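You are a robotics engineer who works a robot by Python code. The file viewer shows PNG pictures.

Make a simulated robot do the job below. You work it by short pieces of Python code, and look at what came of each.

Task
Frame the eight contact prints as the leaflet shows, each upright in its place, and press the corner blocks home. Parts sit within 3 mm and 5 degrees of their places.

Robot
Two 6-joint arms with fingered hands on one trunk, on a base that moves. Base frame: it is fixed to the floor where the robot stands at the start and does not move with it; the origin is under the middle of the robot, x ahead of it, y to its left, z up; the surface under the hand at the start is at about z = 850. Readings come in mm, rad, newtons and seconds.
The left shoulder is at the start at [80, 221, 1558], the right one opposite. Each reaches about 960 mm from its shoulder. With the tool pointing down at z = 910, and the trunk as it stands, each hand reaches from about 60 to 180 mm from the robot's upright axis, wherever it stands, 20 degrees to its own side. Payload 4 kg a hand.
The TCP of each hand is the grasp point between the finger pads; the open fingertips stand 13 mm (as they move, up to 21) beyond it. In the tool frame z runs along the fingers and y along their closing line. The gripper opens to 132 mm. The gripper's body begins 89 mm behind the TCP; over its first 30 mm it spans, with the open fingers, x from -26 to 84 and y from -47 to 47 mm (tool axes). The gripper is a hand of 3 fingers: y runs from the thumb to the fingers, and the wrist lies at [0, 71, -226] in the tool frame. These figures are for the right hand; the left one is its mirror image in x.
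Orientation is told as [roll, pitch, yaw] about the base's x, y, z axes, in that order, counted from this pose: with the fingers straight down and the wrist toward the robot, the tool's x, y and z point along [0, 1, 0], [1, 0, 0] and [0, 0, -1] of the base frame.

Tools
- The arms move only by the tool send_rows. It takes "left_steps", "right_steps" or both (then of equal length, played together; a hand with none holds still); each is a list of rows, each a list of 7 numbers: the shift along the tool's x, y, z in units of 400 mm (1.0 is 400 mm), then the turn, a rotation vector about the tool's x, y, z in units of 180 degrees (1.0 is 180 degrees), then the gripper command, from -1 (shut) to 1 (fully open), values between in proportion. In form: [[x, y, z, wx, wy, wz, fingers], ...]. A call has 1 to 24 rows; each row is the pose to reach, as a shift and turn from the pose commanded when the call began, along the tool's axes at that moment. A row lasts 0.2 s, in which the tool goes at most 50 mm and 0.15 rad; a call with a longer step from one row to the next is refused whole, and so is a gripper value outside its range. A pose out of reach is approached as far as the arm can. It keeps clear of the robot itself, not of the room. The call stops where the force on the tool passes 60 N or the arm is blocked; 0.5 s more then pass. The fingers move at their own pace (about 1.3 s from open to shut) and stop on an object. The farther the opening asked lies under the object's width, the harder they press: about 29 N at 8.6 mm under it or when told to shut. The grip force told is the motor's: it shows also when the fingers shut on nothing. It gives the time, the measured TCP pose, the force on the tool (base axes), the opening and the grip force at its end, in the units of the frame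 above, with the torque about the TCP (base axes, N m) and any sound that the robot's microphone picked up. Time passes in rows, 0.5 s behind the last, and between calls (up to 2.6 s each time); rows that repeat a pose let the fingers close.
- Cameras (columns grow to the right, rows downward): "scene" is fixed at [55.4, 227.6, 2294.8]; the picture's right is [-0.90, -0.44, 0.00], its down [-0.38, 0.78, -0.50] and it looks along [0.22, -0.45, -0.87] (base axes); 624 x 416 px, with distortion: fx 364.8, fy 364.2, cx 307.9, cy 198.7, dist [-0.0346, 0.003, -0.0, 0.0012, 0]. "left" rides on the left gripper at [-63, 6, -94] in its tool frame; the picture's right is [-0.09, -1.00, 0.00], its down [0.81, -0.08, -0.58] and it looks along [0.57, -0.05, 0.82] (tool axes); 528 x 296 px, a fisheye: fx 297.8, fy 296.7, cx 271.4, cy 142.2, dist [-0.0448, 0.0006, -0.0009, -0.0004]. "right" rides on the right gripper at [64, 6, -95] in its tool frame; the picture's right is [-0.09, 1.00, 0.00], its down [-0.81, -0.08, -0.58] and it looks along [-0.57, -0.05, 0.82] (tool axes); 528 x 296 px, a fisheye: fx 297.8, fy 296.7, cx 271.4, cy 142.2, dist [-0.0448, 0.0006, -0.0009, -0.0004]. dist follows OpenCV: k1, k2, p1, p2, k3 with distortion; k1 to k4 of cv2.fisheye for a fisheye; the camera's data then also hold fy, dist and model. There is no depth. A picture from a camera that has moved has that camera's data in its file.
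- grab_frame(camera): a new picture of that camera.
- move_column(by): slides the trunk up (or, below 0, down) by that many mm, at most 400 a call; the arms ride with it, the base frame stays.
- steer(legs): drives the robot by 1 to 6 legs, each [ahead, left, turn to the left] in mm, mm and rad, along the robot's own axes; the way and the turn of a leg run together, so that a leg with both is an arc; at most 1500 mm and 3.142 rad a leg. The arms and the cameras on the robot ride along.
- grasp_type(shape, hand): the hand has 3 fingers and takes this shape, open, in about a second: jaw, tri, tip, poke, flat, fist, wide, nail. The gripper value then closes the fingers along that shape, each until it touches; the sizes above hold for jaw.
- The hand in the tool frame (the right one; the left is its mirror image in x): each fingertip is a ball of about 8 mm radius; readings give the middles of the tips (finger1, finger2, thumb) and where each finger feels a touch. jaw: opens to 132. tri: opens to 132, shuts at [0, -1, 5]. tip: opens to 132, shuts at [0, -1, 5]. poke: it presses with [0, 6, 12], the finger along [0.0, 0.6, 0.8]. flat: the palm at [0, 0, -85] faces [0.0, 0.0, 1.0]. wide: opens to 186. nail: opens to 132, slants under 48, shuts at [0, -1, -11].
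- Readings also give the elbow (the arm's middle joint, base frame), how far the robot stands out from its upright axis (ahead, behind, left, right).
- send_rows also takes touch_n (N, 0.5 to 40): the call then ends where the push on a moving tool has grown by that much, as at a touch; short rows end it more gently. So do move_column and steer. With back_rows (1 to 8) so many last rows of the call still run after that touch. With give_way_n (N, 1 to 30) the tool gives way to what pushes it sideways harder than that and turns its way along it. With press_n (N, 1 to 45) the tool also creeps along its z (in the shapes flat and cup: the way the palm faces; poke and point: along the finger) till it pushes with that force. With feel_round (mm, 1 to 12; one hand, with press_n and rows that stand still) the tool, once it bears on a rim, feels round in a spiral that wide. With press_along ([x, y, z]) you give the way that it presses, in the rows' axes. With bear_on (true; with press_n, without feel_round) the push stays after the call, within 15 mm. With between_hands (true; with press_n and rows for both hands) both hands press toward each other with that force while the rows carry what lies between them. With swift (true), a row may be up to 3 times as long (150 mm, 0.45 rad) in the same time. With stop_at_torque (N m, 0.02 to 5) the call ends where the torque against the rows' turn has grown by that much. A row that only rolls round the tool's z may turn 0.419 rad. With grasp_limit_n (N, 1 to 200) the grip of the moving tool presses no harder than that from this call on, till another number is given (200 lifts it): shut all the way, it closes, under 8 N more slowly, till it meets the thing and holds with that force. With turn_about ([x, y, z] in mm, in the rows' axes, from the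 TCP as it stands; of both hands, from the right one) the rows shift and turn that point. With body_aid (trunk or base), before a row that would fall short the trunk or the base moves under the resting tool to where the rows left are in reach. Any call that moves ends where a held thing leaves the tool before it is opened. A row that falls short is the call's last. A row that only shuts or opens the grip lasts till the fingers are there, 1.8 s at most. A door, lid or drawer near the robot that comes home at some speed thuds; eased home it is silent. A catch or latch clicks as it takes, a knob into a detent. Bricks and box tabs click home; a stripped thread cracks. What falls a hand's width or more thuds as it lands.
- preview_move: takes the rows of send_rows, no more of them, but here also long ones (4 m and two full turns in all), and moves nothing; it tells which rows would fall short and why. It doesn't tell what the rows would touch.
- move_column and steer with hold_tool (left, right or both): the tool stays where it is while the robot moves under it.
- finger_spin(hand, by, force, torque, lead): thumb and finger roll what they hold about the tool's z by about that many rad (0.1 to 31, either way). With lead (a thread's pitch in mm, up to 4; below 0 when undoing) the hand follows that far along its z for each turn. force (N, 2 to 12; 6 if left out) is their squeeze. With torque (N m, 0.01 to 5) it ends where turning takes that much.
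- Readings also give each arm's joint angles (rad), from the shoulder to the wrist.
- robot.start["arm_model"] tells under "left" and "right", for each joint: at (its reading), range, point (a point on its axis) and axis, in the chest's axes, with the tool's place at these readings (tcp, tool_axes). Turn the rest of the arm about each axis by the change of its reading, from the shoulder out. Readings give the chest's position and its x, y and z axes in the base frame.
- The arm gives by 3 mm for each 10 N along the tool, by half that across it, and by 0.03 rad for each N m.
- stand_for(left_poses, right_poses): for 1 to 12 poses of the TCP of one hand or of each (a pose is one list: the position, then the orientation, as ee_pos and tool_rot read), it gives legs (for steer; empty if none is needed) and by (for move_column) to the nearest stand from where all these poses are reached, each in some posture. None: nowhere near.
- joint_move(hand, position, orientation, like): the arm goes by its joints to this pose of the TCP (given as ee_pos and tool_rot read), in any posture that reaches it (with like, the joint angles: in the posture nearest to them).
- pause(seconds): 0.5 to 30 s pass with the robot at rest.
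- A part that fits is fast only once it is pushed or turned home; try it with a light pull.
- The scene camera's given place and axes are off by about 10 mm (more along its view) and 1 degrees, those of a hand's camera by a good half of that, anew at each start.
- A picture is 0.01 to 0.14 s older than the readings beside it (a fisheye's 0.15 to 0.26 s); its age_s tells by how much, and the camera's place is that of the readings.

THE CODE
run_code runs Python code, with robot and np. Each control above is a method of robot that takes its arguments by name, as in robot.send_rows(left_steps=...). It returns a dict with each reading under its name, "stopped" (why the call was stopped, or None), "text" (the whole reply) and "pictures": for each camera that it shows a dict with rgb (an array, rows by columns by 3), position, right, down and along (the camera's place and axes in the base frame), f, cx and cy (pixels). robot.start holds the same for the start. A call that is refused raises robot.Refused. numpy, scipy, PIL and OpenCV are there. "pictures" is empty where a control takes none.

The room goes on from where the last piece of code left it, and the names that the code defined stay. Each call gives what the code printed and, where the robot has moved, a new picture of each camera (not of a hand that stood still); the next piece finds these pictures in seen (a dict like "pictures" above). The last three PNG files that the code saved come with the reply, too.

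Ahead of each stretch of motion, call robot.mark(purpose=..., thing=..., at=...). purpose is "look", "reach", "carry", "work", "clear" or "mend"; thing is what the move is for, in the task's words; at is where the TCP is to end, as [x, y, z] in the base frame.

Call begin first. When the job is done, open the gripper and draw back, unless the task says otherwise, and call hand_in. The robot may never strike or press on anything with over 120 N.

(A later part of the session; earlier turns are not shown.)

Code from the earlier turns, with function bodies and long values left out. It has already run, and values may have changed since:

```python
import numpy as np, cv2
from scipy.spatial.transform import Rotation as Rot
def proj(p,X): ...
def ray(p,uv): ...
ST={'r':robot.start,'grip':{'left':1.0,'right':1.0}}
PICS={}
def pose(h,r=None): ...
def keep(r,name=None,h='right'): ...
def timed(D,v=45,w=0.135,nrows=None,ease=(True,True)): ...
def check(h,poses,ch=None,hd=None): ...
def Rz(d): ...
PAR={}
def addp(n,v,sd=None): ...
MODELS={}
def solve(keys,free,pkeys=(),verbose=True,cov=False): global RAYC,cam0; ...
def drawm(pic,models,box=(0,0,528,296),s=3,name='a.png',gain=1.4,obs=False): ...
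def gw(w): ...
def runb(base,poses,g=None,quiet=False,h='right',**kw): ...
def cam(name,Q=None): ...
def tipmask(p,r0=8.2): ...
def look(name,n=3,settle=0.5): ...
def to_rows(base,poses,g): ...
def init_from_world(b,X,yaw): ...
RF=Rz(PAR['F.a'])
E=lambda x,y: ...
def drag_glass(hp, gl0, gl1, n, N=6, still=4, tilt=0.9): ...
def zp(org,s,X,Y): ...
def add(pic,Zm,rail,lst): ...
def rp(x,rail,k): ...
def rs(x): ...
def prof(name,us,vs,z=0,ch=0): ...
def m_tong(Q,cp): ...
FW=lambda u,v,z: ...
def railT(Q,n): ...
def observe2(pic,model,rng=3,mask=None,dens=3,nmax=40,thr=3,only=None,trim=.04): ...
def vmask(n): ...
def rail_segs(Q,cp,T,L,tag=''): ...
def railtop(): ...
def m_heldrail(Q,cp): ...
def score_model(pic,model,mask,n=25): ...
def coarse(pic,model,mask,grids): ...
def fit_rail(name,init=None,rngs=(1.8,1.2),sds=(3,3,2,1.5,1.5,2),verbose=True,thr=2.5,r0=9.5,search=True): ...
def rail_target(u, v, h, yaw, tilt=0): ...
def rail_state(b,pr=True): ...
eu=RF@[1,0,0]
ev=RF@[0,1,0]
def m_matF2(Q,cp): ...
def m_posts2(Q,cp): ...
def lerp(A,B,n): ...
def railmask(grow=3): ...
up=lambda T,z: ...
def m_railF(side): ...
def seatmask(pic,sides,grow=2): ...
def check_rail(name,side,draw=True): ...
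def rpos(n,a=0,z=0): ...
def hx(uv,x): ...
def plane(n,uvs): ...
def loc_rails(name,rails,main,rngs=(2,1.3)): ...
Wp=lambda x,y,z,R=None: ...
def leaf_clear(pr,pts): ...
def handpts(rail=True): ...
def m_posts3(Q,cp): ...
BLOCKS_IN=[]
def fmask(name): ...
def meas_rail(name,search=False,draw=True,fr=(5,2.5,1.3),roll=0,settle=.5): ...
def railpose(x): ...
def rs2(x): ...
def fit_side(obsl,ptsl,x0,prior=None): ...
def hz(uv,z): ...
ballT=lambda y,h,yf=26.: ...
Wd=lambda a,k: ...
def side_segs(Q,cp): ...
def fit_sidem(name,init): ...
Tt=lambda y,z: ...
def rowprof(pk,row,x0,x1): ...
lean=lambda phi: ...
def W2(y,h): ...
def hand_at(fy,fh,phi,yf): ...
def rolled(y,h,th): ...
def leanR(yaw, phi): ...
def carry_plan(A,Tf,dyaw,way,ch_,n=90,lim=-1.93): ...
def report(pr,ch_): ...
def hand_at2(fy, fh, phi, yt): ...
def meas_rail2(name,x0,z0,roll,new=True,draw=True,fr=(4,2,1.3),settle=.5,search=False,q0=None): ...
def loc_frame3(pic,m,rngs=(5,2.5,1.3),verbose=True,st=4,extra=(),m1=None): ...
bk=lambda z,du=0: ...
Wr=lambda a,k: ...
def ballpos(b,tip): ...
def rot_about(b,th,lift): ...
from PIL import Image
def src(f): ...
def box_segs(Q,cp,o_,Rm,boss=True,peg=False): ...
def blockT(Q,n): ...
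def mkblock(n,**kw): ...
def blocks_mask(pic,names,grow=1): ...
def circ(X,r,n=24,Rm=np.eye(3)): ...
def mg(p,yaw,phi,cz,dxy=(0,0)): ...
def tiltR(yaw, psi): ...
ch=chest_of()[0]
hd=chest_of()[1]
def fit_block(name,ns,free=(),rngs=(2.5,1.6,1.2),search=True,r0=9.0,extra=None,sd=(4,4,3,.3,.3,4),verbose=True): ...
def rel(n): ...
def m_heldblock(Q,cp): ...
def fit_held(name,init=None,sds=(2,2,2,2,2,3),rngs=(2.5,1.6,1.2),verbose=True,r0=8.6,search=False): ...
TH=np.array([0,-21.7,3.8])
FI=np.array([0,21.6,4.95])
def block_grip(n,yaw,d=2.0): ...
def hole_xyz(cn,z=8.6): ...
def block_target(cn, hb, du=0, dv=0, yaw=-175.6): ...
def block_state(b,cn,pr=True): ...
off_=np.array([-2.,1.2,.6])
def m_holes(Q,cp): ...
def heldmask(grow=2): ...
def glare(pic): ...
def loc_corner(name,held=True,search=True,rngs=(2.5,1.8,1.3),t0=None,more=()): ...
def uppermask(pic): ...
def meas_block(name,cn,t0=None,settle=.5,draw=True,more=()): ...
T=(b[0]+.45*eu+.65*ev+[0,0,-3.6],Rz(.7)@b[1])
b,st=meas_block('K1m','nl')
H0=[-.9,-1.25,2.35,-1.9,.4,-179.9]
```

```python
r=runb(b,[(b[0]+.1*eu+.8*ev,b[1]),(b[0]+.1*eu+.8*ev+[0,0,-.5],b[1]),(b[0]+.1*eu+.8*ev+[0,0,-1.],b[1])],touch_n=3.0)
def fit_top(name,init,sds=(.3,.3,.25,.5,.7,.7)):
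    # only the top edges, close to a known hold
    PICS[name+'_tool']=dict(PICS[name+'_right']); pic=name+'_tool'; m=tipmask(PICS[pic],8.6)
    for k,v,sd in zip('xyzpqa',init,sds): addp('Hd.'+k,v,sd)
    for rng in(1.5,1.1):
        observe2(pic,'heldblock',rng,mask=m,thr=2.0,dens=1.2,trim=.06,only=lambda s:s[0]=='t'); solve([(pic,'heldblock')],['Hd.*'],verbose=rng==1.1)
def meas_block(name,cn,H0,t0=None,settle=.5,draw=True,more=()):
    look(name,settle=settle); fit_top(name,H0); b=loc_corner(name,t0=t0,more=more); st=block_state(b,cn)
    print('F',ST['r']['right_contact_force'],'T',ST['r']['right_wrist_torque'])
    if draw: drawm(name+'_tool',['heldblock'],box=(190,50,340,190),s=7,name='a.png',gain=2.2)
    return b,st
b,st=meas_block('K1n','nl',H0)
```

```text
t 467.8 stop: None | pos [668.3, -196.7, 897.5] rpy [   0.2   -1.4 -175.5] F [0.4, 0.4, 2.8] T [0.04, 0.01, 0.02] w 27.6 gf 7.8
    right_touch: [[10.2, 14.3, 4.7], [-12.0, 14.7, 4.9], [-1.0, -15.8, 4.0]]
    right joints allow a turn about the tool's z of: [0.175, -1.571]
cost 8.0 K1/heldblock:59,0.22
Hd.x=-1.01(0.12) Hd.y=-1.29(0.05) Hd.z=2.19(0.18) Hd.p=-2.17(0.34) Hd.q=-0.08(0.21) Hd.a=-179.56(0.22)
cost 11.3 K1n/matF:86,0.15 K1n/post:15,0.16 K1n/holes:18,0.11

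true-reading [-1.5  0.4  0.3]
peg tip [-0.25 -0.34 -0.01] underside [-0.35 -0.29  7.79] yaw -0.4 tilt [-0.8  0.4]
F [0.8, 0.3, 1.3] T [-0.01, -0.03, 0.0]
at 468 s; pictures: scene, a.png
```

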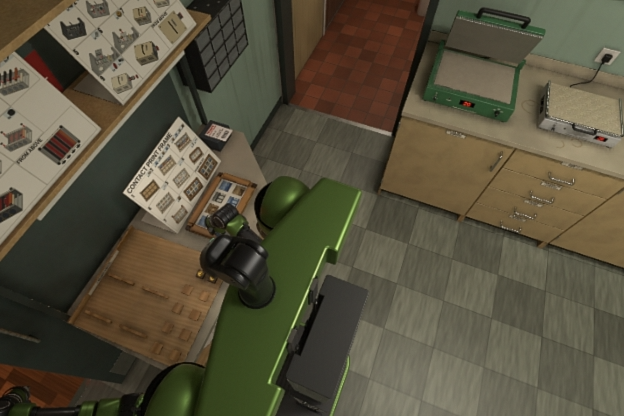

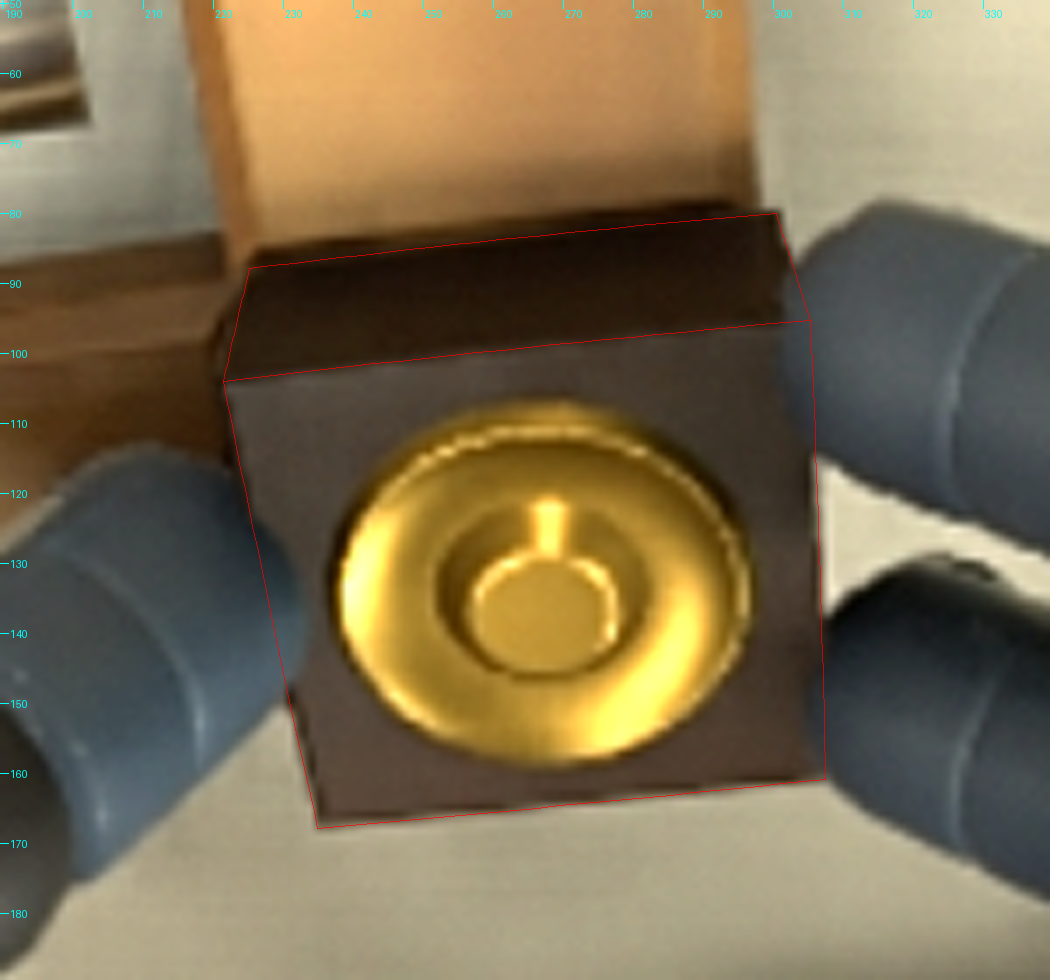

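```python
r=runb(b,[b],g=gw(33))
look('K1o')
def seat_block(name,cn,b,hs=(0,1,2,3,4,5,6,7,8),extra=None,verbose=True):
    n='S'+cn; pic=name+'_right'; h=hole_xyz(cn)
    for k,v,sd in zip('xyzpqa',(h[0],h[1],h[2]+PAR['K.h'],0,0,PAR['F.a']),(.6,.6,4,2,2,2.5)): addp(n+'.'+k,v,sd)
    mkblock(n,boss=False); m=tipmask(PICS[pic],8.6)
    if extra is not None: m=m|extra
    mkblock(n+'t',boss=False); MODELS[n+'t']=lambda Q,cp:{k:v for k,v in MODELS[n](Q,cp).items() if k[0]=='t'}
    print(coarse(pic,n+'t',m,{n+'.z':np.arange(min(hs),max(hs)+.1,.5),n+'.a':[-2,-1,0,1,2]})); addp(n+'.z',PAR[n+'.z'],2)
    for rng in(1.8,1.2):
        observe2(pic,n+'t',rng,mask=m,thr=2,dens=1.2,trim=.06); solve([(pic,n+'t')],[n+'.*'],verbose=verbose and rng==1.2)
    o_,Rm=blockT(PAR,n); d=RF.T@(o_-h); print('seat: du %.2f dv %.2f gap %.2f yaw %.1f tilt %.1f %.1f'%(d[0],d[1],d[2]-PAR['K.h'],PAR[n+'.a']-PAR['F.a'],PAR[n+'.p'],PAR[n+'.q']))
b=loc_corner('K1o'); seat_block('K1o','nl',b); drawm('K1o_right',['Snlt'],box=(190,50,340,190),s=7,name='a.png',gain=2.2)
```

```text
t 469.4 stop: None | pos [668.2, -196.6, 897.2] rpy [   0.2   -1.4 -175.5] F [-0.4, -0.3, -0.5] T [-0.01, -0.02, -0.02] w 32.1 gf 0.0
    right_touch: [-, -, [-4.6, -27.0, 13.7]]
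    right joints allow a turn about the tool's z of: [0.175, -1.571]
cost 12.0 K1o/matF:88,0.15 K1o/post:16,0.08 K1o/holes:21,0.12

true-reading [-1.5  0.4 -0. ]
(np.float32(18.406792), (np.float64(5.5), 1))
cost 11.0 K1o/Snlt:42,0.21
Snl.x=668.16(0.08) Snl.y=-194.57(0.42) Snl.z=893.97(0.33) Snl.p=-2.10(1.43) Snl.q=2.06(0.61) Snl.a=7.39(0.45)
seat: du -0.39 dv 0.34 gap 6.21 yaw 2.9 tilt -2.1 2.1
at 470 s; pictures: scene, right, a.png
```

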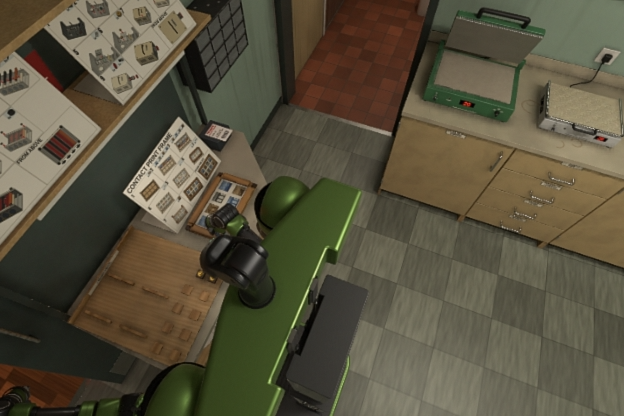

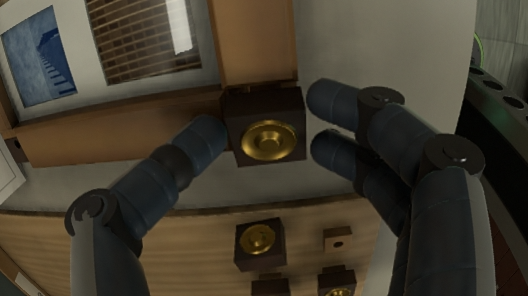

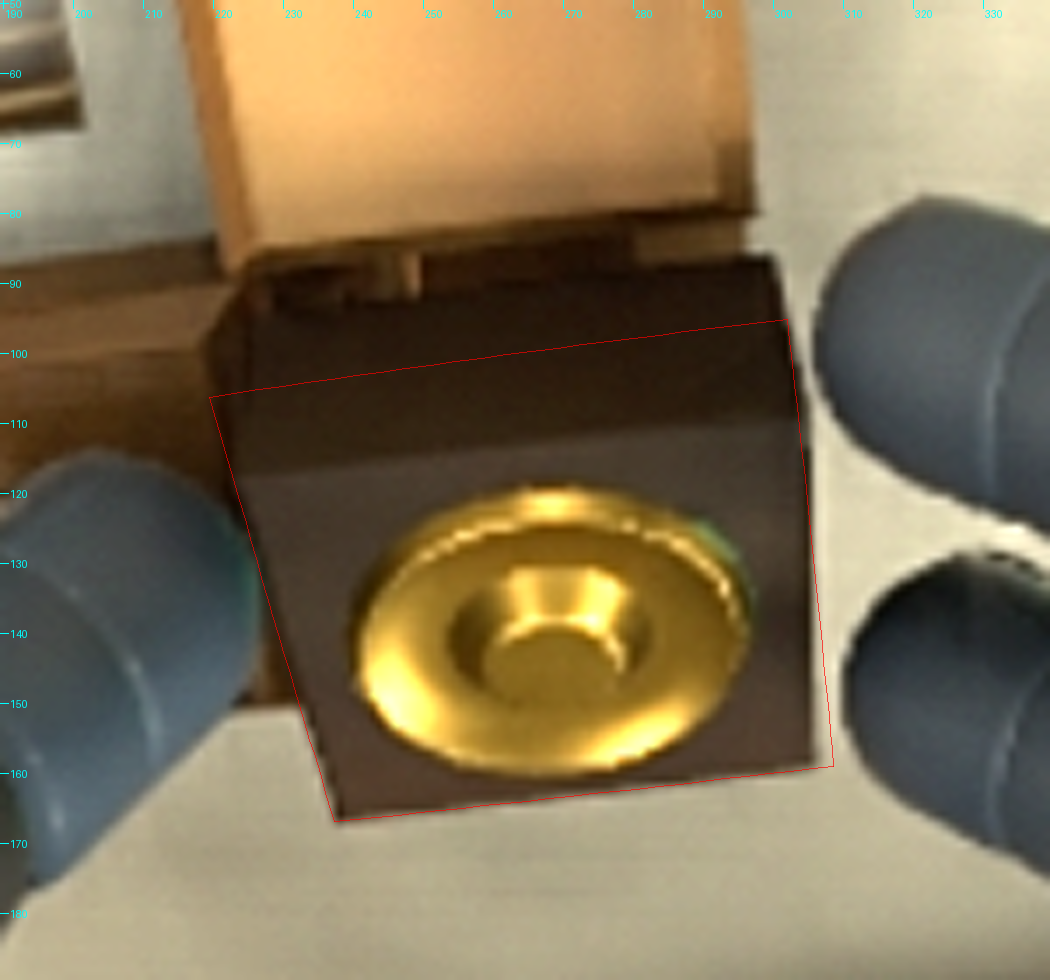

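```python
from scipy.optimize import least_squares
def pose_from_pts(pic,pts,x0):
    c=cam(pic)
    def f(x):
        Rm=Rz(x[5])@Rot.from_euler('xy',np.radians(x[3:5])).as_matrix()
        return np.concatenate([proj(c,x[:3]+Rm@np.array(X,float))-np.array(uv) for X,uv in pts])
    s=least_squares(f,x0); return s.x,s.fun
w,h=PAR['K.w'],PAR['K.h']; hx=hole_xyz('nl')
pts=[((w,-w,0),(223.6,117.3)),((-w,-w,0),(303.6,109.0)),((-w,w,0),(305.3,158.6)),((w,w,0),(237.6,166.6)),((-w,-w,-h),(299.6,86.0))]
x,f=pose_from_pts('K1o_right',pts,[hx[0],hx[1]+5,hx[2]+18,-20,0,4.4]); print(x.round(1),f.round(1))
for k,v,sd in zip('xyzpqa',x,(2,2,2,5,5,5)): addp('Snl.'+k,v,sd)
m=tipmask(PICS['K1o_right'],8.4)
for rng in(1.5,1.1):
    observe2('K1o_right','Snl',rng,mask=m,thr=1.5,dens=1.2,trim=.06); solve([('K1o_right','Snl')],['Snl.*'],verbose=rng==1.1)
def seat_info(n,cn):
    o_,Rm=blockT(PAR,n); hx=hole_xyz(cn); Wp=lambda *p:(RF.T@(o_+Rm@np.array(p,float)-hx)).round(1); w,h=PAR['K.w'],PAR['K.h']
    print('top',Wp(0,0,0),'underside',Wp(0,0,-h),'peg tip',Wp(0,0,-h-7.8),'axis',(RF.T@Rm[:,2]).round(3),'tilt %.1f'%np.degrees(np.arccos(Rm[2,2])))
    print('lower corners',[Wp(a*w,b_*w,-h).tolist() for a in(1,-1) for b_ in(1,-1)]); print('upper corners',[Wp(a*w,b_*w,0).tolist() for a in(1,-1) for b_ in(1,-1)])
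seat_info('Snl','nl'); drawm('K1o_right',['Snl'],box=(190,50,340,190),s=7,name='a.png',gain=2.2)
print([(RF.T@(b[0]+b[1]@t-hx)).round(1) for t in PICS['K1o_right']['tips']])
```

```text
[ 667.9 -189.1  890.2  -13.1   -0.3    4.8] [-0.2  0.3  0.4 -0.4 -0.2  0.5  0.3 -0.5 -0.3  0. ]
cost 20.3 K1o/Snl:114,0.18
Snl.x=667.71(0.03) Snl.y=-190.08(0.09) Snl.z=891.92(0.15) Snl.p=-13.41(0.13) Snl.q=-1.17(0.28) Snl.a=4.64(0.14)
top [-0.5  4.8 18.3] underside [-0.2  1.6  4.6] peg tip [-0.  -0.2 -3. ] axis [-0.02  0.23  0.97] tilt 13.5
lower corners [[15.2, 16.5, 1.3], [15.1, -13.3, 8.4], [-15.5, 16.4, 0.7], [-15.6, -13.4, 7.8]]
upper corners [[14.9, 19.8, 15.1], [14.8, -10.0, 22.2], [-15.8, 19.7, 14.5], [-15.9, -10.1, 21.6]]
[array([-25.4, -13.1,  19.2]), array([-26. ,  11.1,  18.6]), array([24.1, -1.2, 18.4])]
at 470 s; pictures: a.png
```

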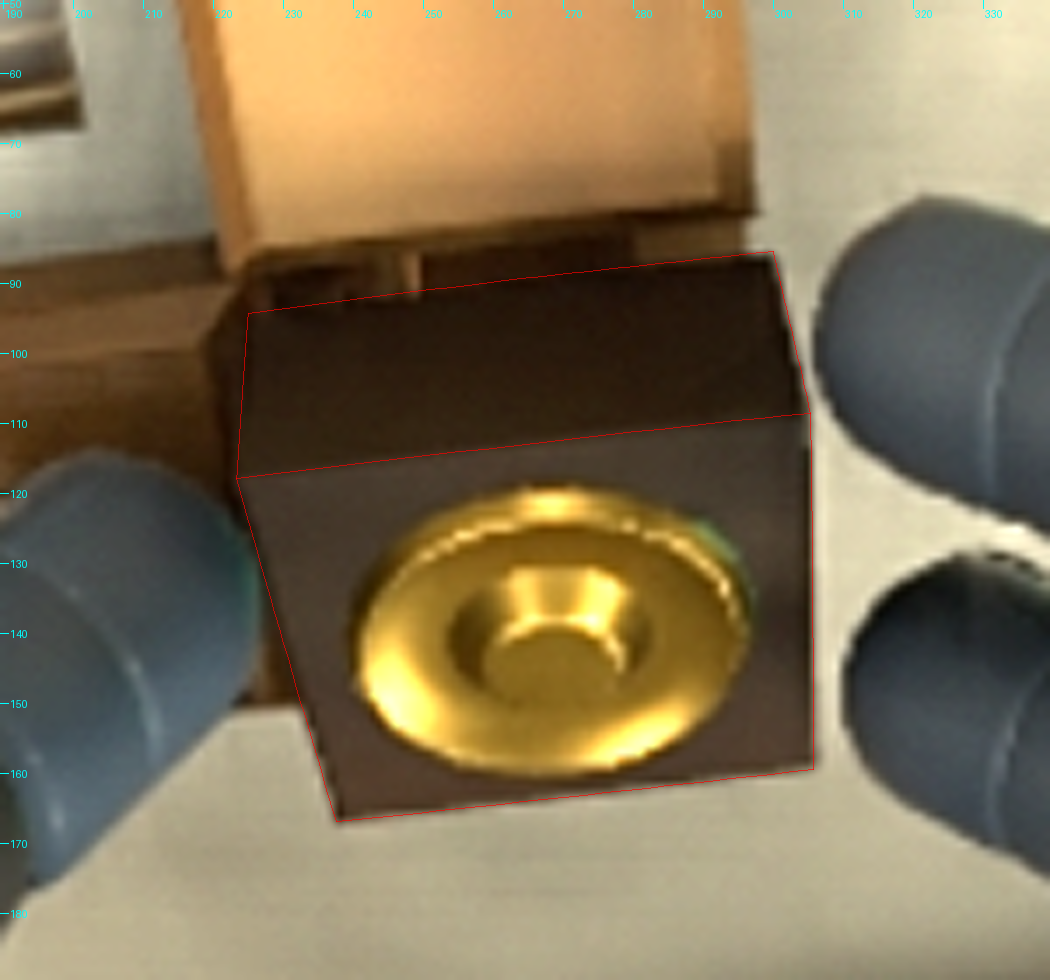

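```python
def press_pose(cn,hz_,du=0,dv=0,yaw=-175.6):
    # shut fingertips' ball centres hz_ above the post top, centred on the hole
    R=leanR(yaw,3.0); mid=R@np.array([0,-.5,4.4]); return hole_xyz(cn)+du*eu+dv*ev+[0,0,hz_]-mid,R
P1=press_pose('nl',37,3,7)
robot.mark(purpose="work",thing="corner block",at=[float(x) for x in (press_pose('nl',24)[0]-off_).round(0)])
r=runb(b,[up(b,7),up(b,15),P1,P1],g=[gw(36),gw(36),gw(30),-1],grasp_limit_n=200)
r=runb(P1,[up(P1,-2*i) for i in range(1,5)],touch_n=1.5)
look('K1p'); print(ST['r']['right_contact_force'],ST['r']['right_wrist_torque'])
b=loc_corner('K1p'); print([(RF.T@(b[0]+b[1]@t-hx)).round(1) for t in PICS['K1p_right']['tips']]); drawm('K1p_right',['Snl'],box=(170,30,360,190),s=7,name='a.png',gain=2.2)
```

```text
t 472.7 stop: None | pos [673.3, -188.6, 915.2] rpy [   0.2   -2.5 -175.4] F [0.5, 0.0, -0.2] T [-0.03, -0.03, -0.03] w 0.2 gf 29.4
    right joints allow a turn about the tool's z of: [0.0, -1.396]
t 474.3 stop: None | pos [670.7, -187.8, 904.9] rpy [   0.2   -2.6 -175.6] F [0.1, -0.6, -0.1] T [0.01, 0.03, -0.01] w 0.2 gf 28.8
    right joints allow a turn about the tool's z of: [0.0, -1.396]
[-0.1, 0.3, 0.5] [-0.02, 0.04, 0.01]
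cost 10.9 K1p/matF:77,0.14 K1p/post:17,0.09 K1p/holes:25,0.16

true-reading [-1.5 -0.3 -0.3]
[array([ 2.1, -5.6, 31.3]), array([ 0.6, 17.7, 30.5]), array([ 1.1,  5.9, 32.9])]
at 475 s; pictures: scene, right, a.png
```

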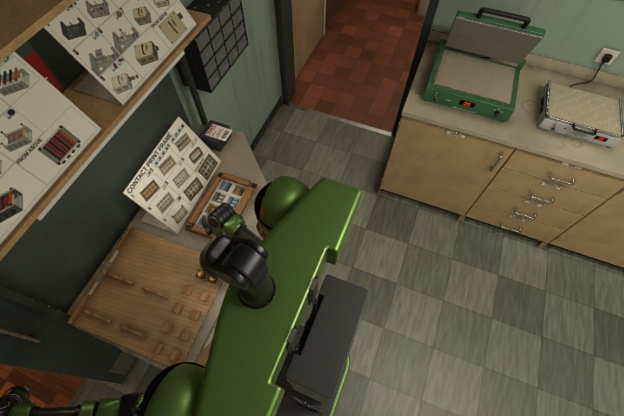

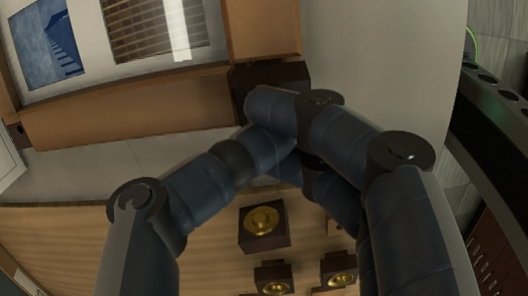

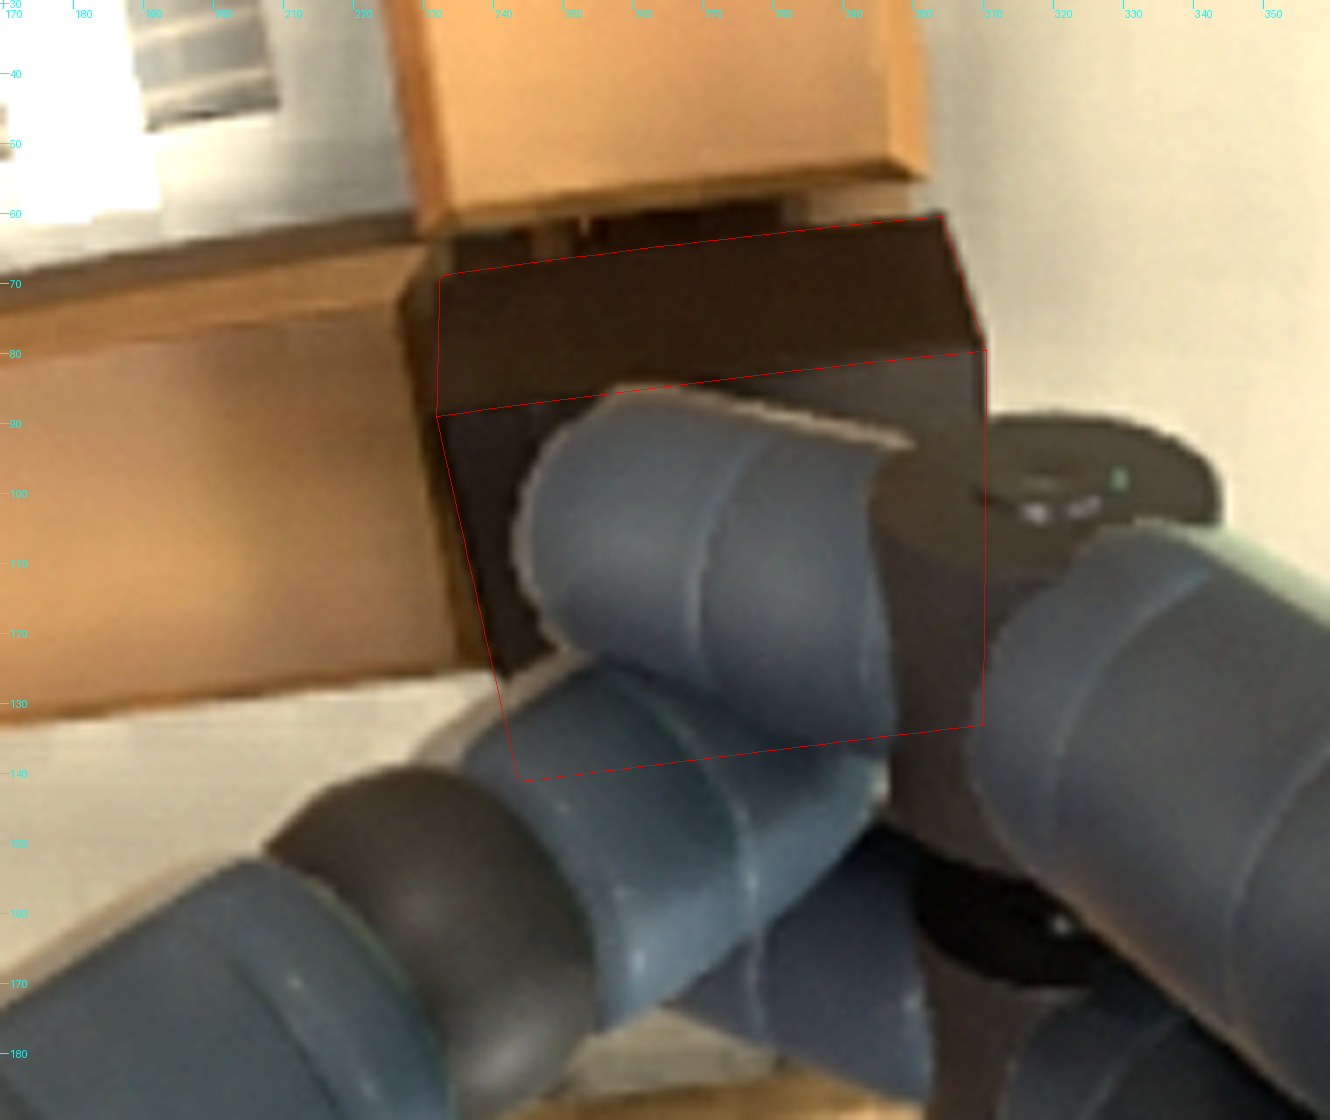

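```python
pr=[(b[0]+dv*ev-du*eu+[0,0,-dz],b[1]) for du,dv,dz in((0,0,1.3),(.3,-1.5,2.5),(.5,-3,3.5),(.8,-4.5,4.4),(1,-6,5.2))]
r=runb(b,pr,touch_n=8)
look('K1q'); print(ST['r']['right_contact_force'],ST['r']['right_wrist_torque'])
b=loc_corner('K1q'); print([(RF.T@(b[0]+b[1]@t-hx)).round(1) for t in PICS['K1q_right']['tips']]); drawm('K1q_right',['Snl'],box=(170,30,360,190),s=7,name='a.png',gain=2.2)
```

```text
t 476.4 stop: None | pos [672.0, -194.5, 900.7] rpy [   0.1   -2.6 -175.6] F [-0.4, -0.2, -0.8] T [-0.02, 0.03, -0.02] w 0.2 gf 28.4
    right joints allow a turn about the tool's z of: [0.0, -1.396]
[0.2, 0.2, -0.6] [-0.01, 0.01, 0.02]
cost 7.9 K1q/matF:88,0.14 K1q/post:17,0.11 K1q/holes:22,0.07

true-reading [-2.3  0.7  0.4]
[array([  1.5, -10.6,  25.6]), array([ 0. , 12.7, 24.8]), array([ 0.5,  0.9, 27.2])]
at 477 s; pictures: scene, right, a.png
```

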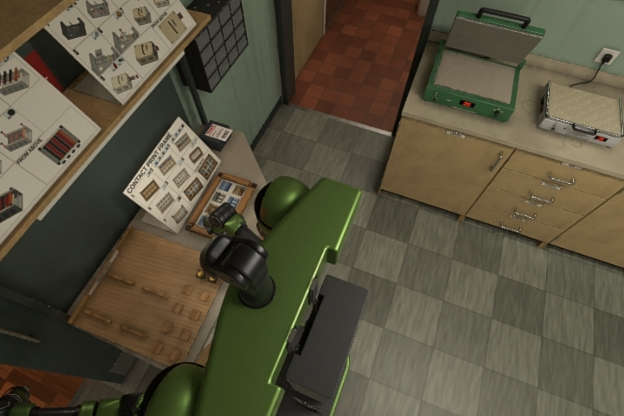

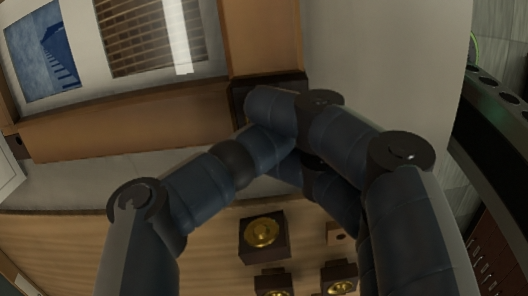

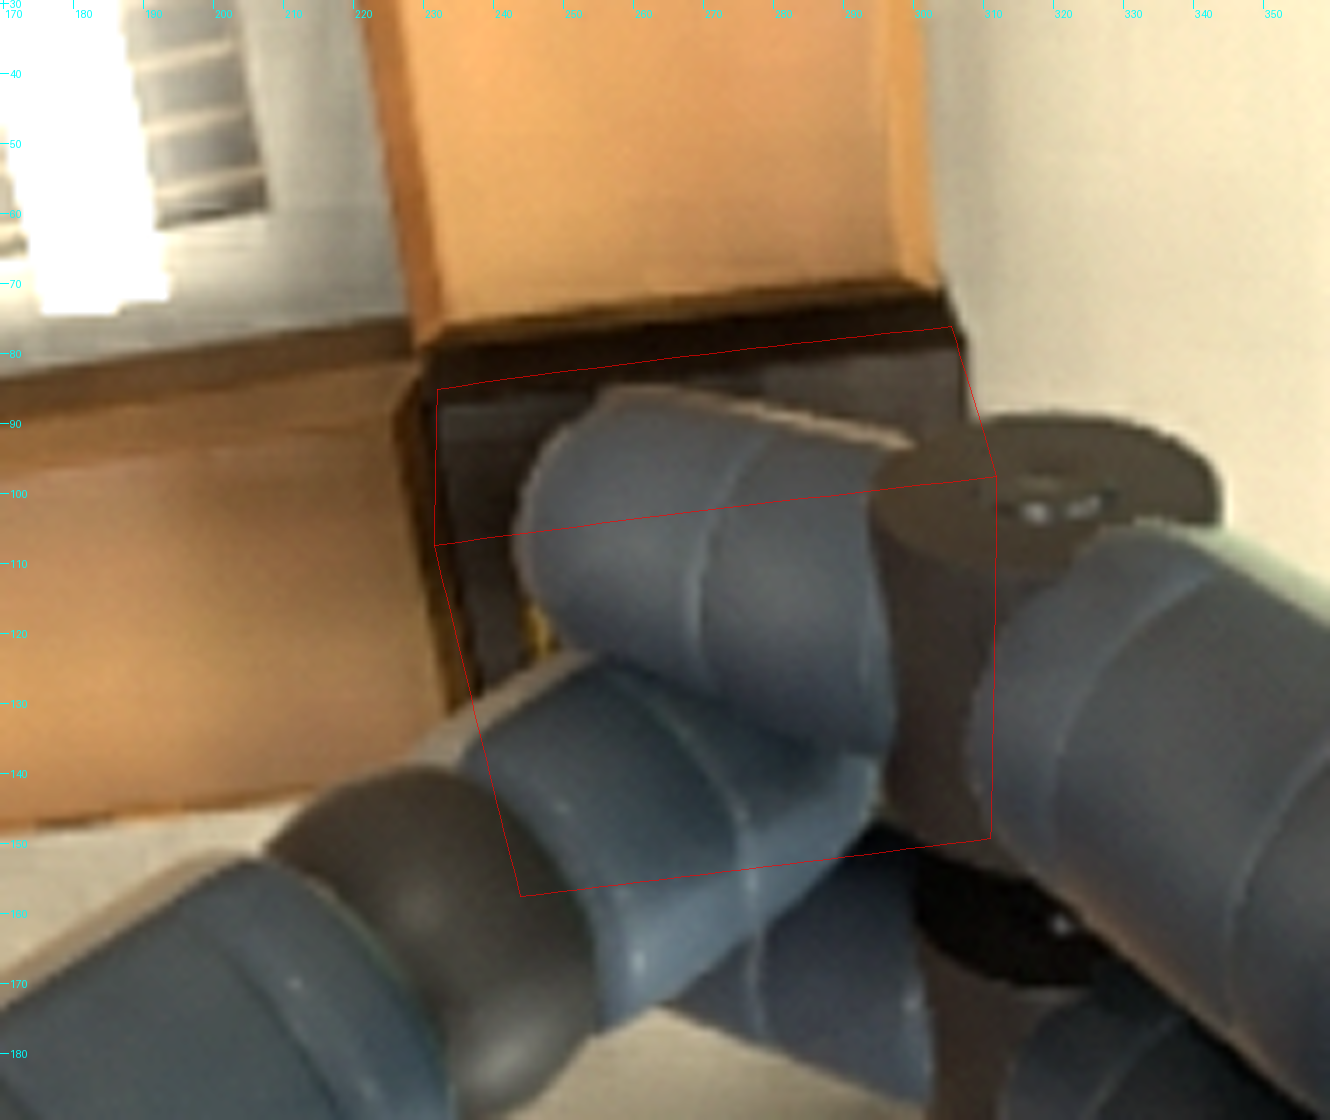

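```python
def edge_gap(pic,cn,uv):
    # height of the top edge that faces the camera, taken to lie K.w from the hole
    c=cam(pic); d=RF.T@ray(c,np.array([uv],float))[0]; p=RF.T@(c['position']-hole_xyz(cn)); t=(-PAR['K.w']-p[1])/d[1]; X=p+t*d; return X.round(2),round(X[2]-PAR['K.h'],2)
print(edge_gap('K1q_right','nl',(232,87.0)),edge_gap('K1q_right','nl',(305,79.2)))
B0=(b[0]-.7*eu-.7*ev,b[1])
r=runb(b,[up(B0,-.7),up(B0,-1.4),up(B0,-2.1),up(B0,-2.8)],touch_n=3)
r=robot.send_rows(right_steps=[[0,0,0,0,0,0,-1]]*5,press_n=22); keep(r); print(r['text'])
```

```text
(array([ 14.33, -15.34,  15.03]), np.float64(0.85)) (array([-14.35, -15.34,  15.26]), np.float64(1.09))
t 478.0 stop: None | pos [670.7, -193.7, 899.0] rpy [   0.1   -2.6 -175.4] F [-0.6, -0.4, -0.1] T [0.0, 0.02, -0.01] w 0.2 gf 28.9
    right joints allow a turn about the tool's z of: [0.0, -1.396]
time: 479.1
left_ee_pos: [856.9, 636.7, 1031.3]
left_tool_rot: [-0.424, -0.245, 2.148]
left_contact_force: [0.4, 0.1, 0.7]
left_mean force: [0.06, 0.06, 0.06]
left_wrist_torque: [0.0, 0.01, 0.01]
left_gripper_width: 103.8
left_grip_force: 0.1
left_shape: jaw
left_fingertips: [[-11.7, 60.2, 5.6], [12.2, 58.9, 5.9], [0.2, -61.3, 4.0]]
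left_joint angles: [0.464, 0.581, 0.0, 1.318, 0.447, -1.511, 1.501]
left_elbow: [477.4, 439.1, 1174.5]
right_ee_pos: [670.5, -194.3, 897.9]
right_tool_rot: [0.004, -0.046, -3.063]
right_contact_force: [-7.7, -1.9, 22.3]
right_mean force: [-4.82, -1.02, 16.06]
right_wrist_torque: [-0.04, 0.01, 0.01]
right_gripper_width: 0.2
right_grip_force: 29.2
right_shape: jaw
right_fingertips: [[11.9, -1.3, 2.2], [-12.0, 0.3, 1.7], [-0.3, 1.9, -0.6]]
right_joint angles: [0.281, -0.131, 0.0, 1.916, 0.202, -1.164, 2.806]
right_elbow: [276.7, -117.4, 1090.7]
right joints allow a turn about the tool's z of: [0.0, -1.571]
trunk travel left (down, up): [-719.0, 121.0]
robot x, y, heading: [198.8, 95.2, 0.048]
stands out: [728.0, 290.0, 579.0, 399.0]
chest position: [197.8, 98.3, 1465.6]
chest axes: [[0.999, 0.0448, 0.0004], [-0.0448, 0.999, -0.0015], [-0.0005, 0.0015, 1.0]]
heard: snap
at 479 s; pictures: scene, right
```

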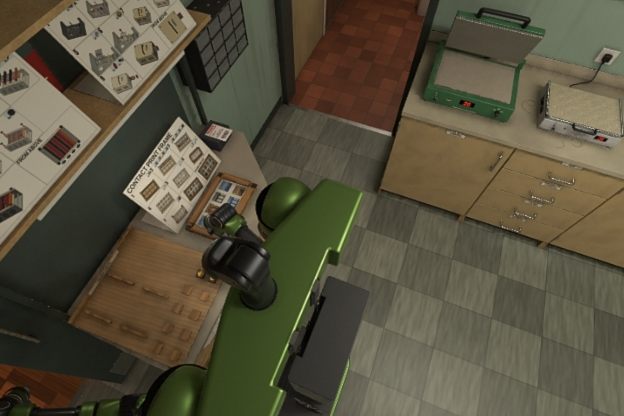

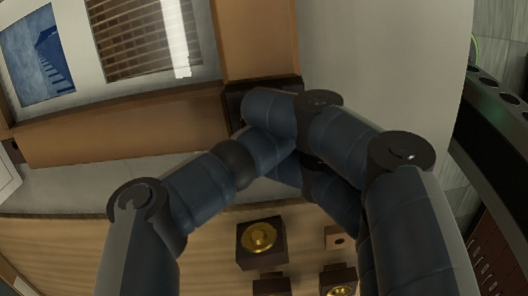

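```python
A=pose('right')
robot.mark(purpose="clear",thing="corner block",at=[float(x) for x in up(A,30)[0].round(0)])
r=runb(A,[up(A,8),up(A,20),up(A,30)],g=[-1,gw(25),gw(41)],grasp_limit_n=8)
look('K1r'); BLOCKS_IN.append('-11'); b=loc_corner('K1r',held=False); seat_block('K1r','nl',b,hs=(-1,3)); drawm('K1r_right',['Snlt'],box=(190,30,340,170),s=7,name='a.png',gain=2.2)
```

```text
t 480.3 stop: None | pos [669.8, -194.1, 919.2] rpy [  -0.1   -2.9 -175.5] F [-1.1, 0.1, -1.1] T [-0.03, 0.0, -0.02] w 37.8 gf 0.0
    right joints allow a turn about the tool's z of: [0.0, -1.396]
cost 14.2 K1r/matF:82,0.14 K1r/post:18,0.04 K1r/holes:28,0.19

true-reading [-1.  -0.5 -0.7]
(np.float32(27.77189), (np.float64(0.5), 0))
cost 9.6 K1r/Snlt:98,0.17
Snl.x=668.31(0.03) Snl.y=-194.53(0.10) Snl.z=887.92(0.20) Snl.p=0.68(0.27) Snl.q=-0.24(0.52) Snl.a=4.47(0.19)
seat: du -0.24 dv 0.36 gap 0.16 yaw 0.0 tilt 0.7 -0.2
at 481 s; pictures: scene, right, a.png
```

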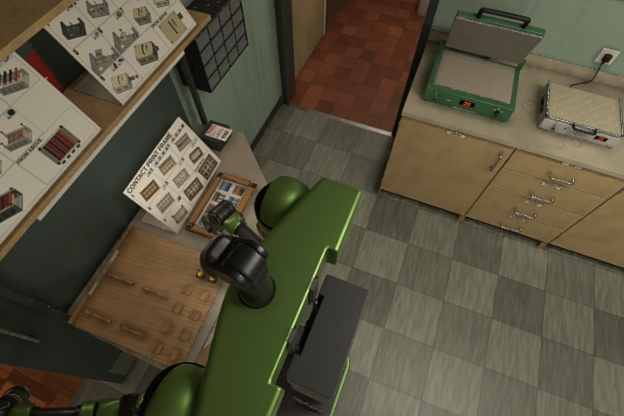

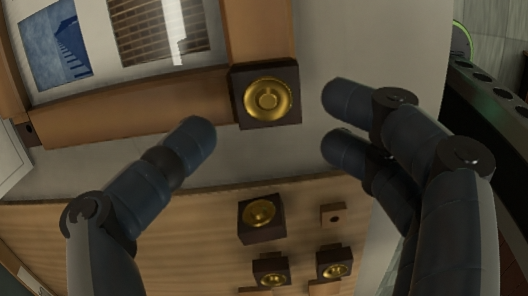

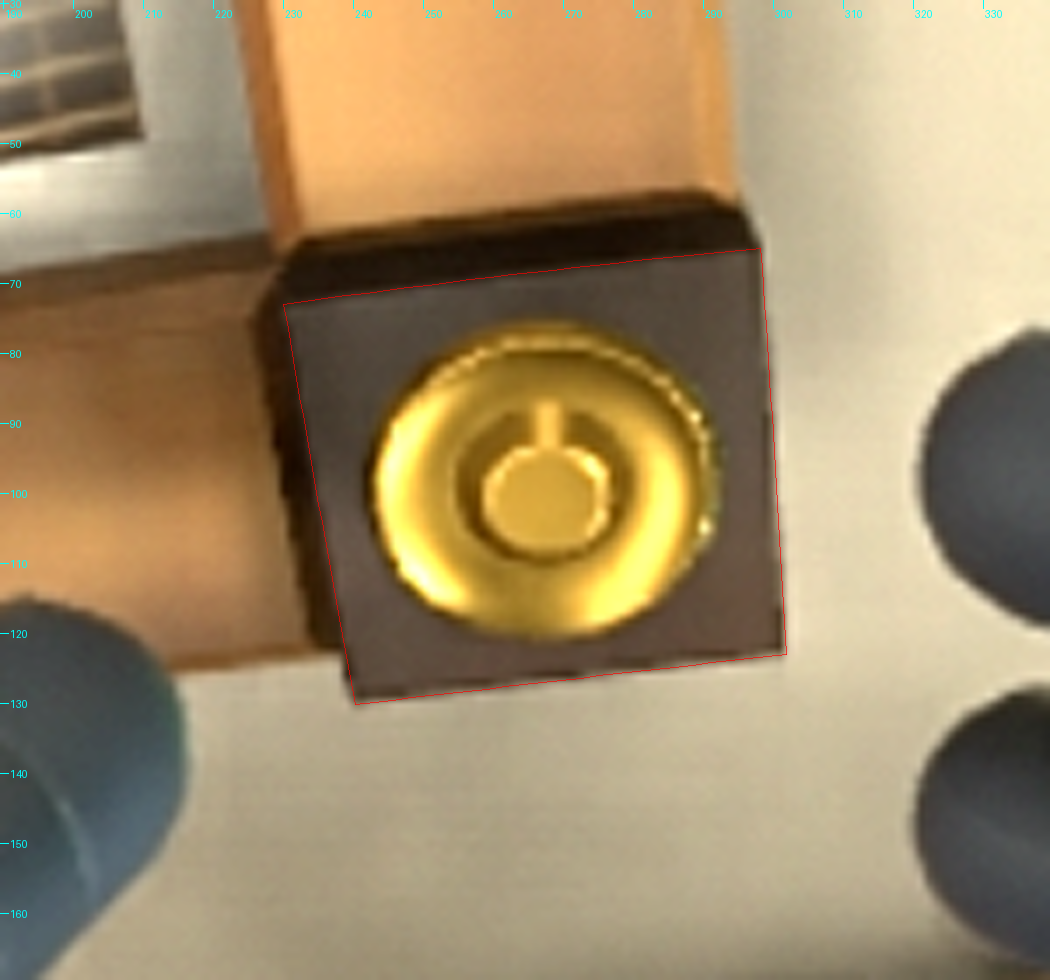

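```python
fit_block('K1f',['b1','b3'],verbose=True)
G=block_grip('b1',-85,1.8); A=pose('right'); H=up(G,22)
D=carry_plan(A,H,91.3,[(.5,np.array([645,-112,926.]),.5),(.85,np.array([621,-45,920.]),.9)],ch)
pr=timed(D); ms,j=check('right',pr,ch,hd); print(len(pr),ms.round(2),j,[int(np.degrees(np.arccos(-R[2,2]))) for p,R in pr],[int(p[2]) for p,R in pr])
tx=robot.preview_move(right_steps=to_rows(A,pr,gw(41)))['text']; print(tx)
if tx.startswith('every row'):
    robot.mark(purpose="reach",thing="corner block",at=[float(x) for x in G[0].round(0)])
    r=runb(A,pr,g=gw(41)); look('K2g'); fit_block('K2g',['b1']); drawm('K2g_right',['b1','b3'],name='a.png')
```

```text
cost 28.2 K1f/b1:79,0.28 K1f/b3:74,0.12
b1.x=615.55(0.14) b1.y=-24.74(0.15) b1.z=884.51(0.26) b1.p=-0.39(0.25) b1.q=-0.44(0.17) b1.a=6.12(0.18) b3.x=670.22(0.07) b3.y=-18.88(0.09) b3.z=884.18(0.17) b3.p=0.20(0.17) b3.q=0.10(0.25) b3.a=5.80(0.18)
15 [0.22 0.3  0.4  0.49 0.54 0.54 0.51 0.46 0.42 0.37 0.32 0.27 0.24 0.23 0.23] 0.10184880011935515 [2, 2, 2, 2, 2, 2, 2, 2, 2, 2, 1, 1, 1, 1, 1] [920, 921, 923, 924, 925, 925, 925, 925, 925, 924, 922, 920, 917, 912, 909]
every row is in reach
right fingertips at the last pose, as now bent (base frame): [[631.0, -52.0, 903.0], [607.0, -55.0, 903.0], [613.0, 4.0, 903.0]]
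t 484.3 stop: None | pos [616.0, -24.7, 906.6] rpy [  0.1  -1.7 -83.9] F [0.1, -0.6, 0.1] T [-0.01, -0.02, -0.02] w 40.9 gf 0.0
    right joints allow a turn about the tool's z of: [1.222, -0.349]
cost 22.6 K2g/b1:118,0.19
b1.x=615.96(0.06) b1.y=-25.47(0.03) b1.z=885.26(0.13) b1.p=-0.02(0.24) b1.q=-0.87(0.15) b1.a=5.57(0.15)
at 485 s; pictures: scene, right, a.png
```

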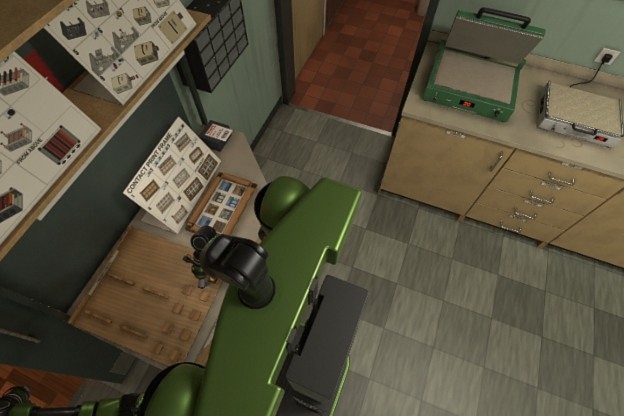

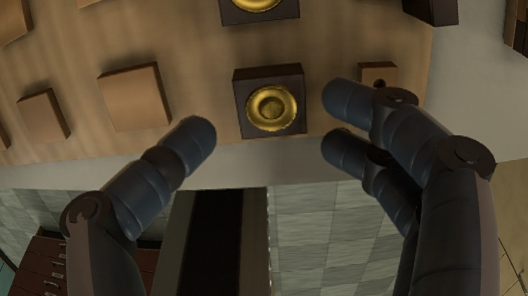

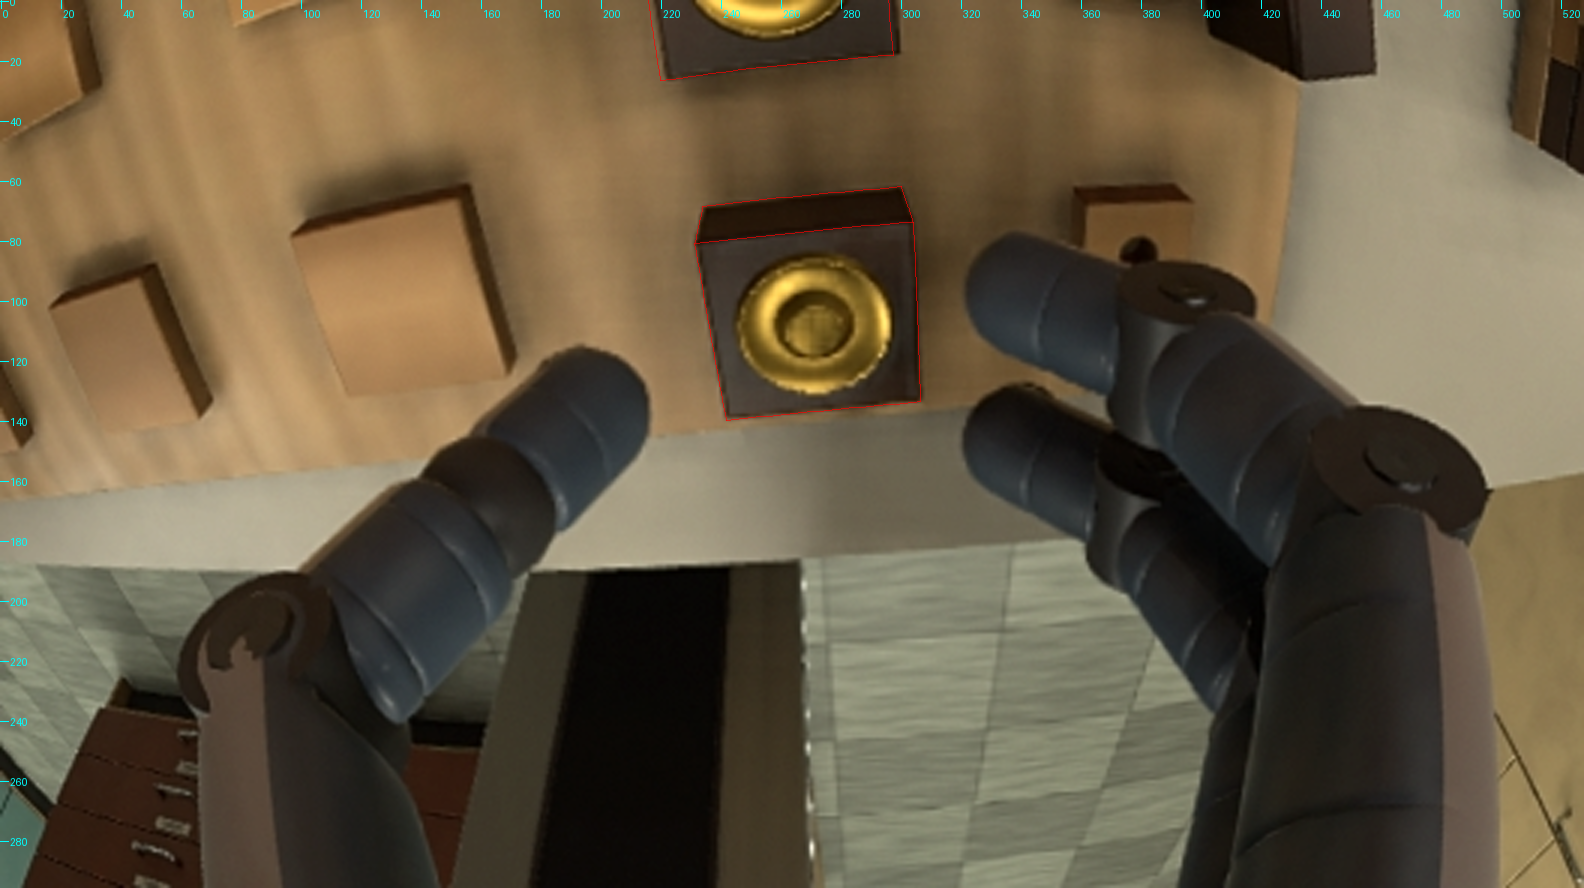

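```python
G=block_grip('b1',-85,1.6); A=pose('right')
r=runb(A,[up(G,10),up(G,4),up(G,1),G],g=gw(37))
look('K2d'); fit_block('K2d',['b1'],search=False); rel('b1')
```

```text
t 485.8 stop: None | pos [615.7, -26.7, 889.0] rpy [  0.1  -1.7 -84. ] F [-0.8, 0.6, -0.5] T [0.01, -0.01, -0.03] w 36.5 gf 0.1
    right joints allow a turn about the tool's z of: [1.222, -0.349]
cost 16.5 K2d/b1:116,0.19
b1.x=615.50(0.06) b1.y=-25.54(0.02) b1.z=885.41(0.10) b1.p=0.19(0.22) b1.q=-0.87(0.13) b1.a=5.70(0.13)
block in tool [-0.1 -1.3  3.7] thumb above top -0.8 fingers -0.6 mid off [ 0.1 -1.3]
at 486 s; pictures: scene, right
```

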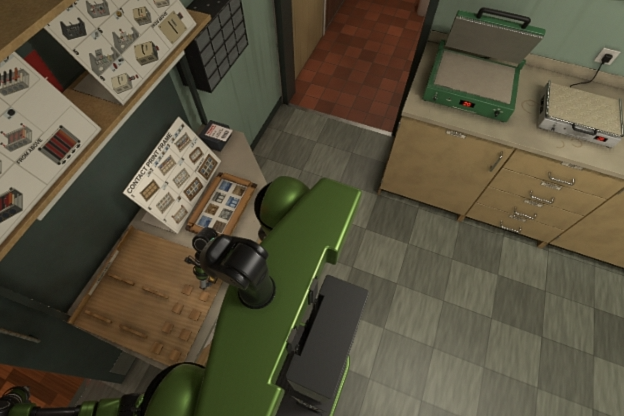

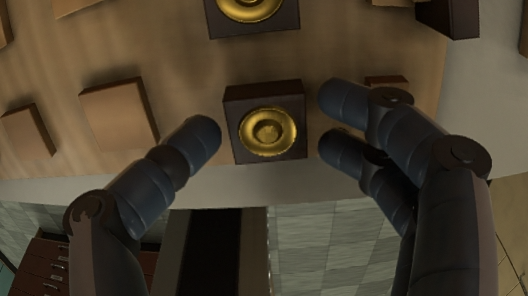

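```python
A=pose('right'); r=runb(A,[up(A,-1.3)],g=gw(37))
look('K2e'); fit_block('K2e',['b1'],search=False); rel('b1')
def depth(n):
    b_=pose('right'); o_,Rm=blockT(PAR,n); return -max((b_[0]+b_[1]@TH-o_)[2],(b_[0]+b_[1]@FI-o_)[2]),b_[1].T@(o_-b_[0])
def close_block(name,n):
    A=pose('right'); r=runb(A,[A],g=-1,grasp_limit_n=8); look(name); b_=pose('right'); o_,Rm=blockT(PAR,n)
    a=PAR[n+'.a']; ini=min((init_from_world(b_,o_,a+90*k) for k in range(4)),key=lambda i:abs(abs(i[5])-180)); ini[5]=ini[5]%360-360
    fit_held(name,ini,sds=(1,1,1,1.5,1.5,2)); drawm(name+'_tool',['heldblock'],box=(180,60,360,200),s=6,name='a.png',gain=2); print(ST['r']['right_contact_force'])
d_,t_=depth('b1')
if d_>1.3 and abs(t_[0])<1.8 and abs(t_[1]+1.1)<1.3: close_block('K2c','b1')
```

```text
t 486.8 stop: None | pos [615.1, -27.1, 886.6] rpy [  0.1  -1.7 -84. ] F [0.1, 0.7, -0.2] T [0.0, 0.02, -0.02] w 36.5 gf 0.1
    right joints allow a turn about the tool's z of: [1.222, -0.349]
cost 19.1 K2e/b1:113,0.23
b1.x=615.23(0.06) b1.y=-25.51(0.03) b1.z=885.28(0.10) b1.p=0.30(0.23) b1.q=-0.91(0.13) b1.a=5.70(0.14)
block in tool [ 0.4 -1.6  1.2] thumb above top -3.2 fingers -3.1 mid off [-0.4 -1.7]
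t 488.3 stop: None | pos [615.1, -27.1, 886.4] rpy [  0.1  -1.7 -84. ] F [-1.4, 0.7, 0.1] T [0.01, 0.01, 0.04] w 26.5 gf 7.8
    right_touch: [[12.1, 14.8, 4.5], [-10.8, 15.5, 5.2], [-0.7, -16.1, 3.4]]
    right joints allow a turn about the tool's z of: [1.222, -0.349]
cost 9.6 K2/heldblock:90,0.16
Hd.x=-0.90(0.08) Hd.y=-1.19(0.06) Hd.z=1.82(0.14) Hd.p=-2.44(0.40) Hd.q=-1.01(0.14) Hd.a=-179.29(0.22)
tips in block frame [[-13.1, 21.8, -2.5], [10.9, 23.2, -3.8], [-1.0, -20.3, -3.0]]
[-0.1, 0.2, 0.5]
at 489 s; pictures: scene, right, a.png
```

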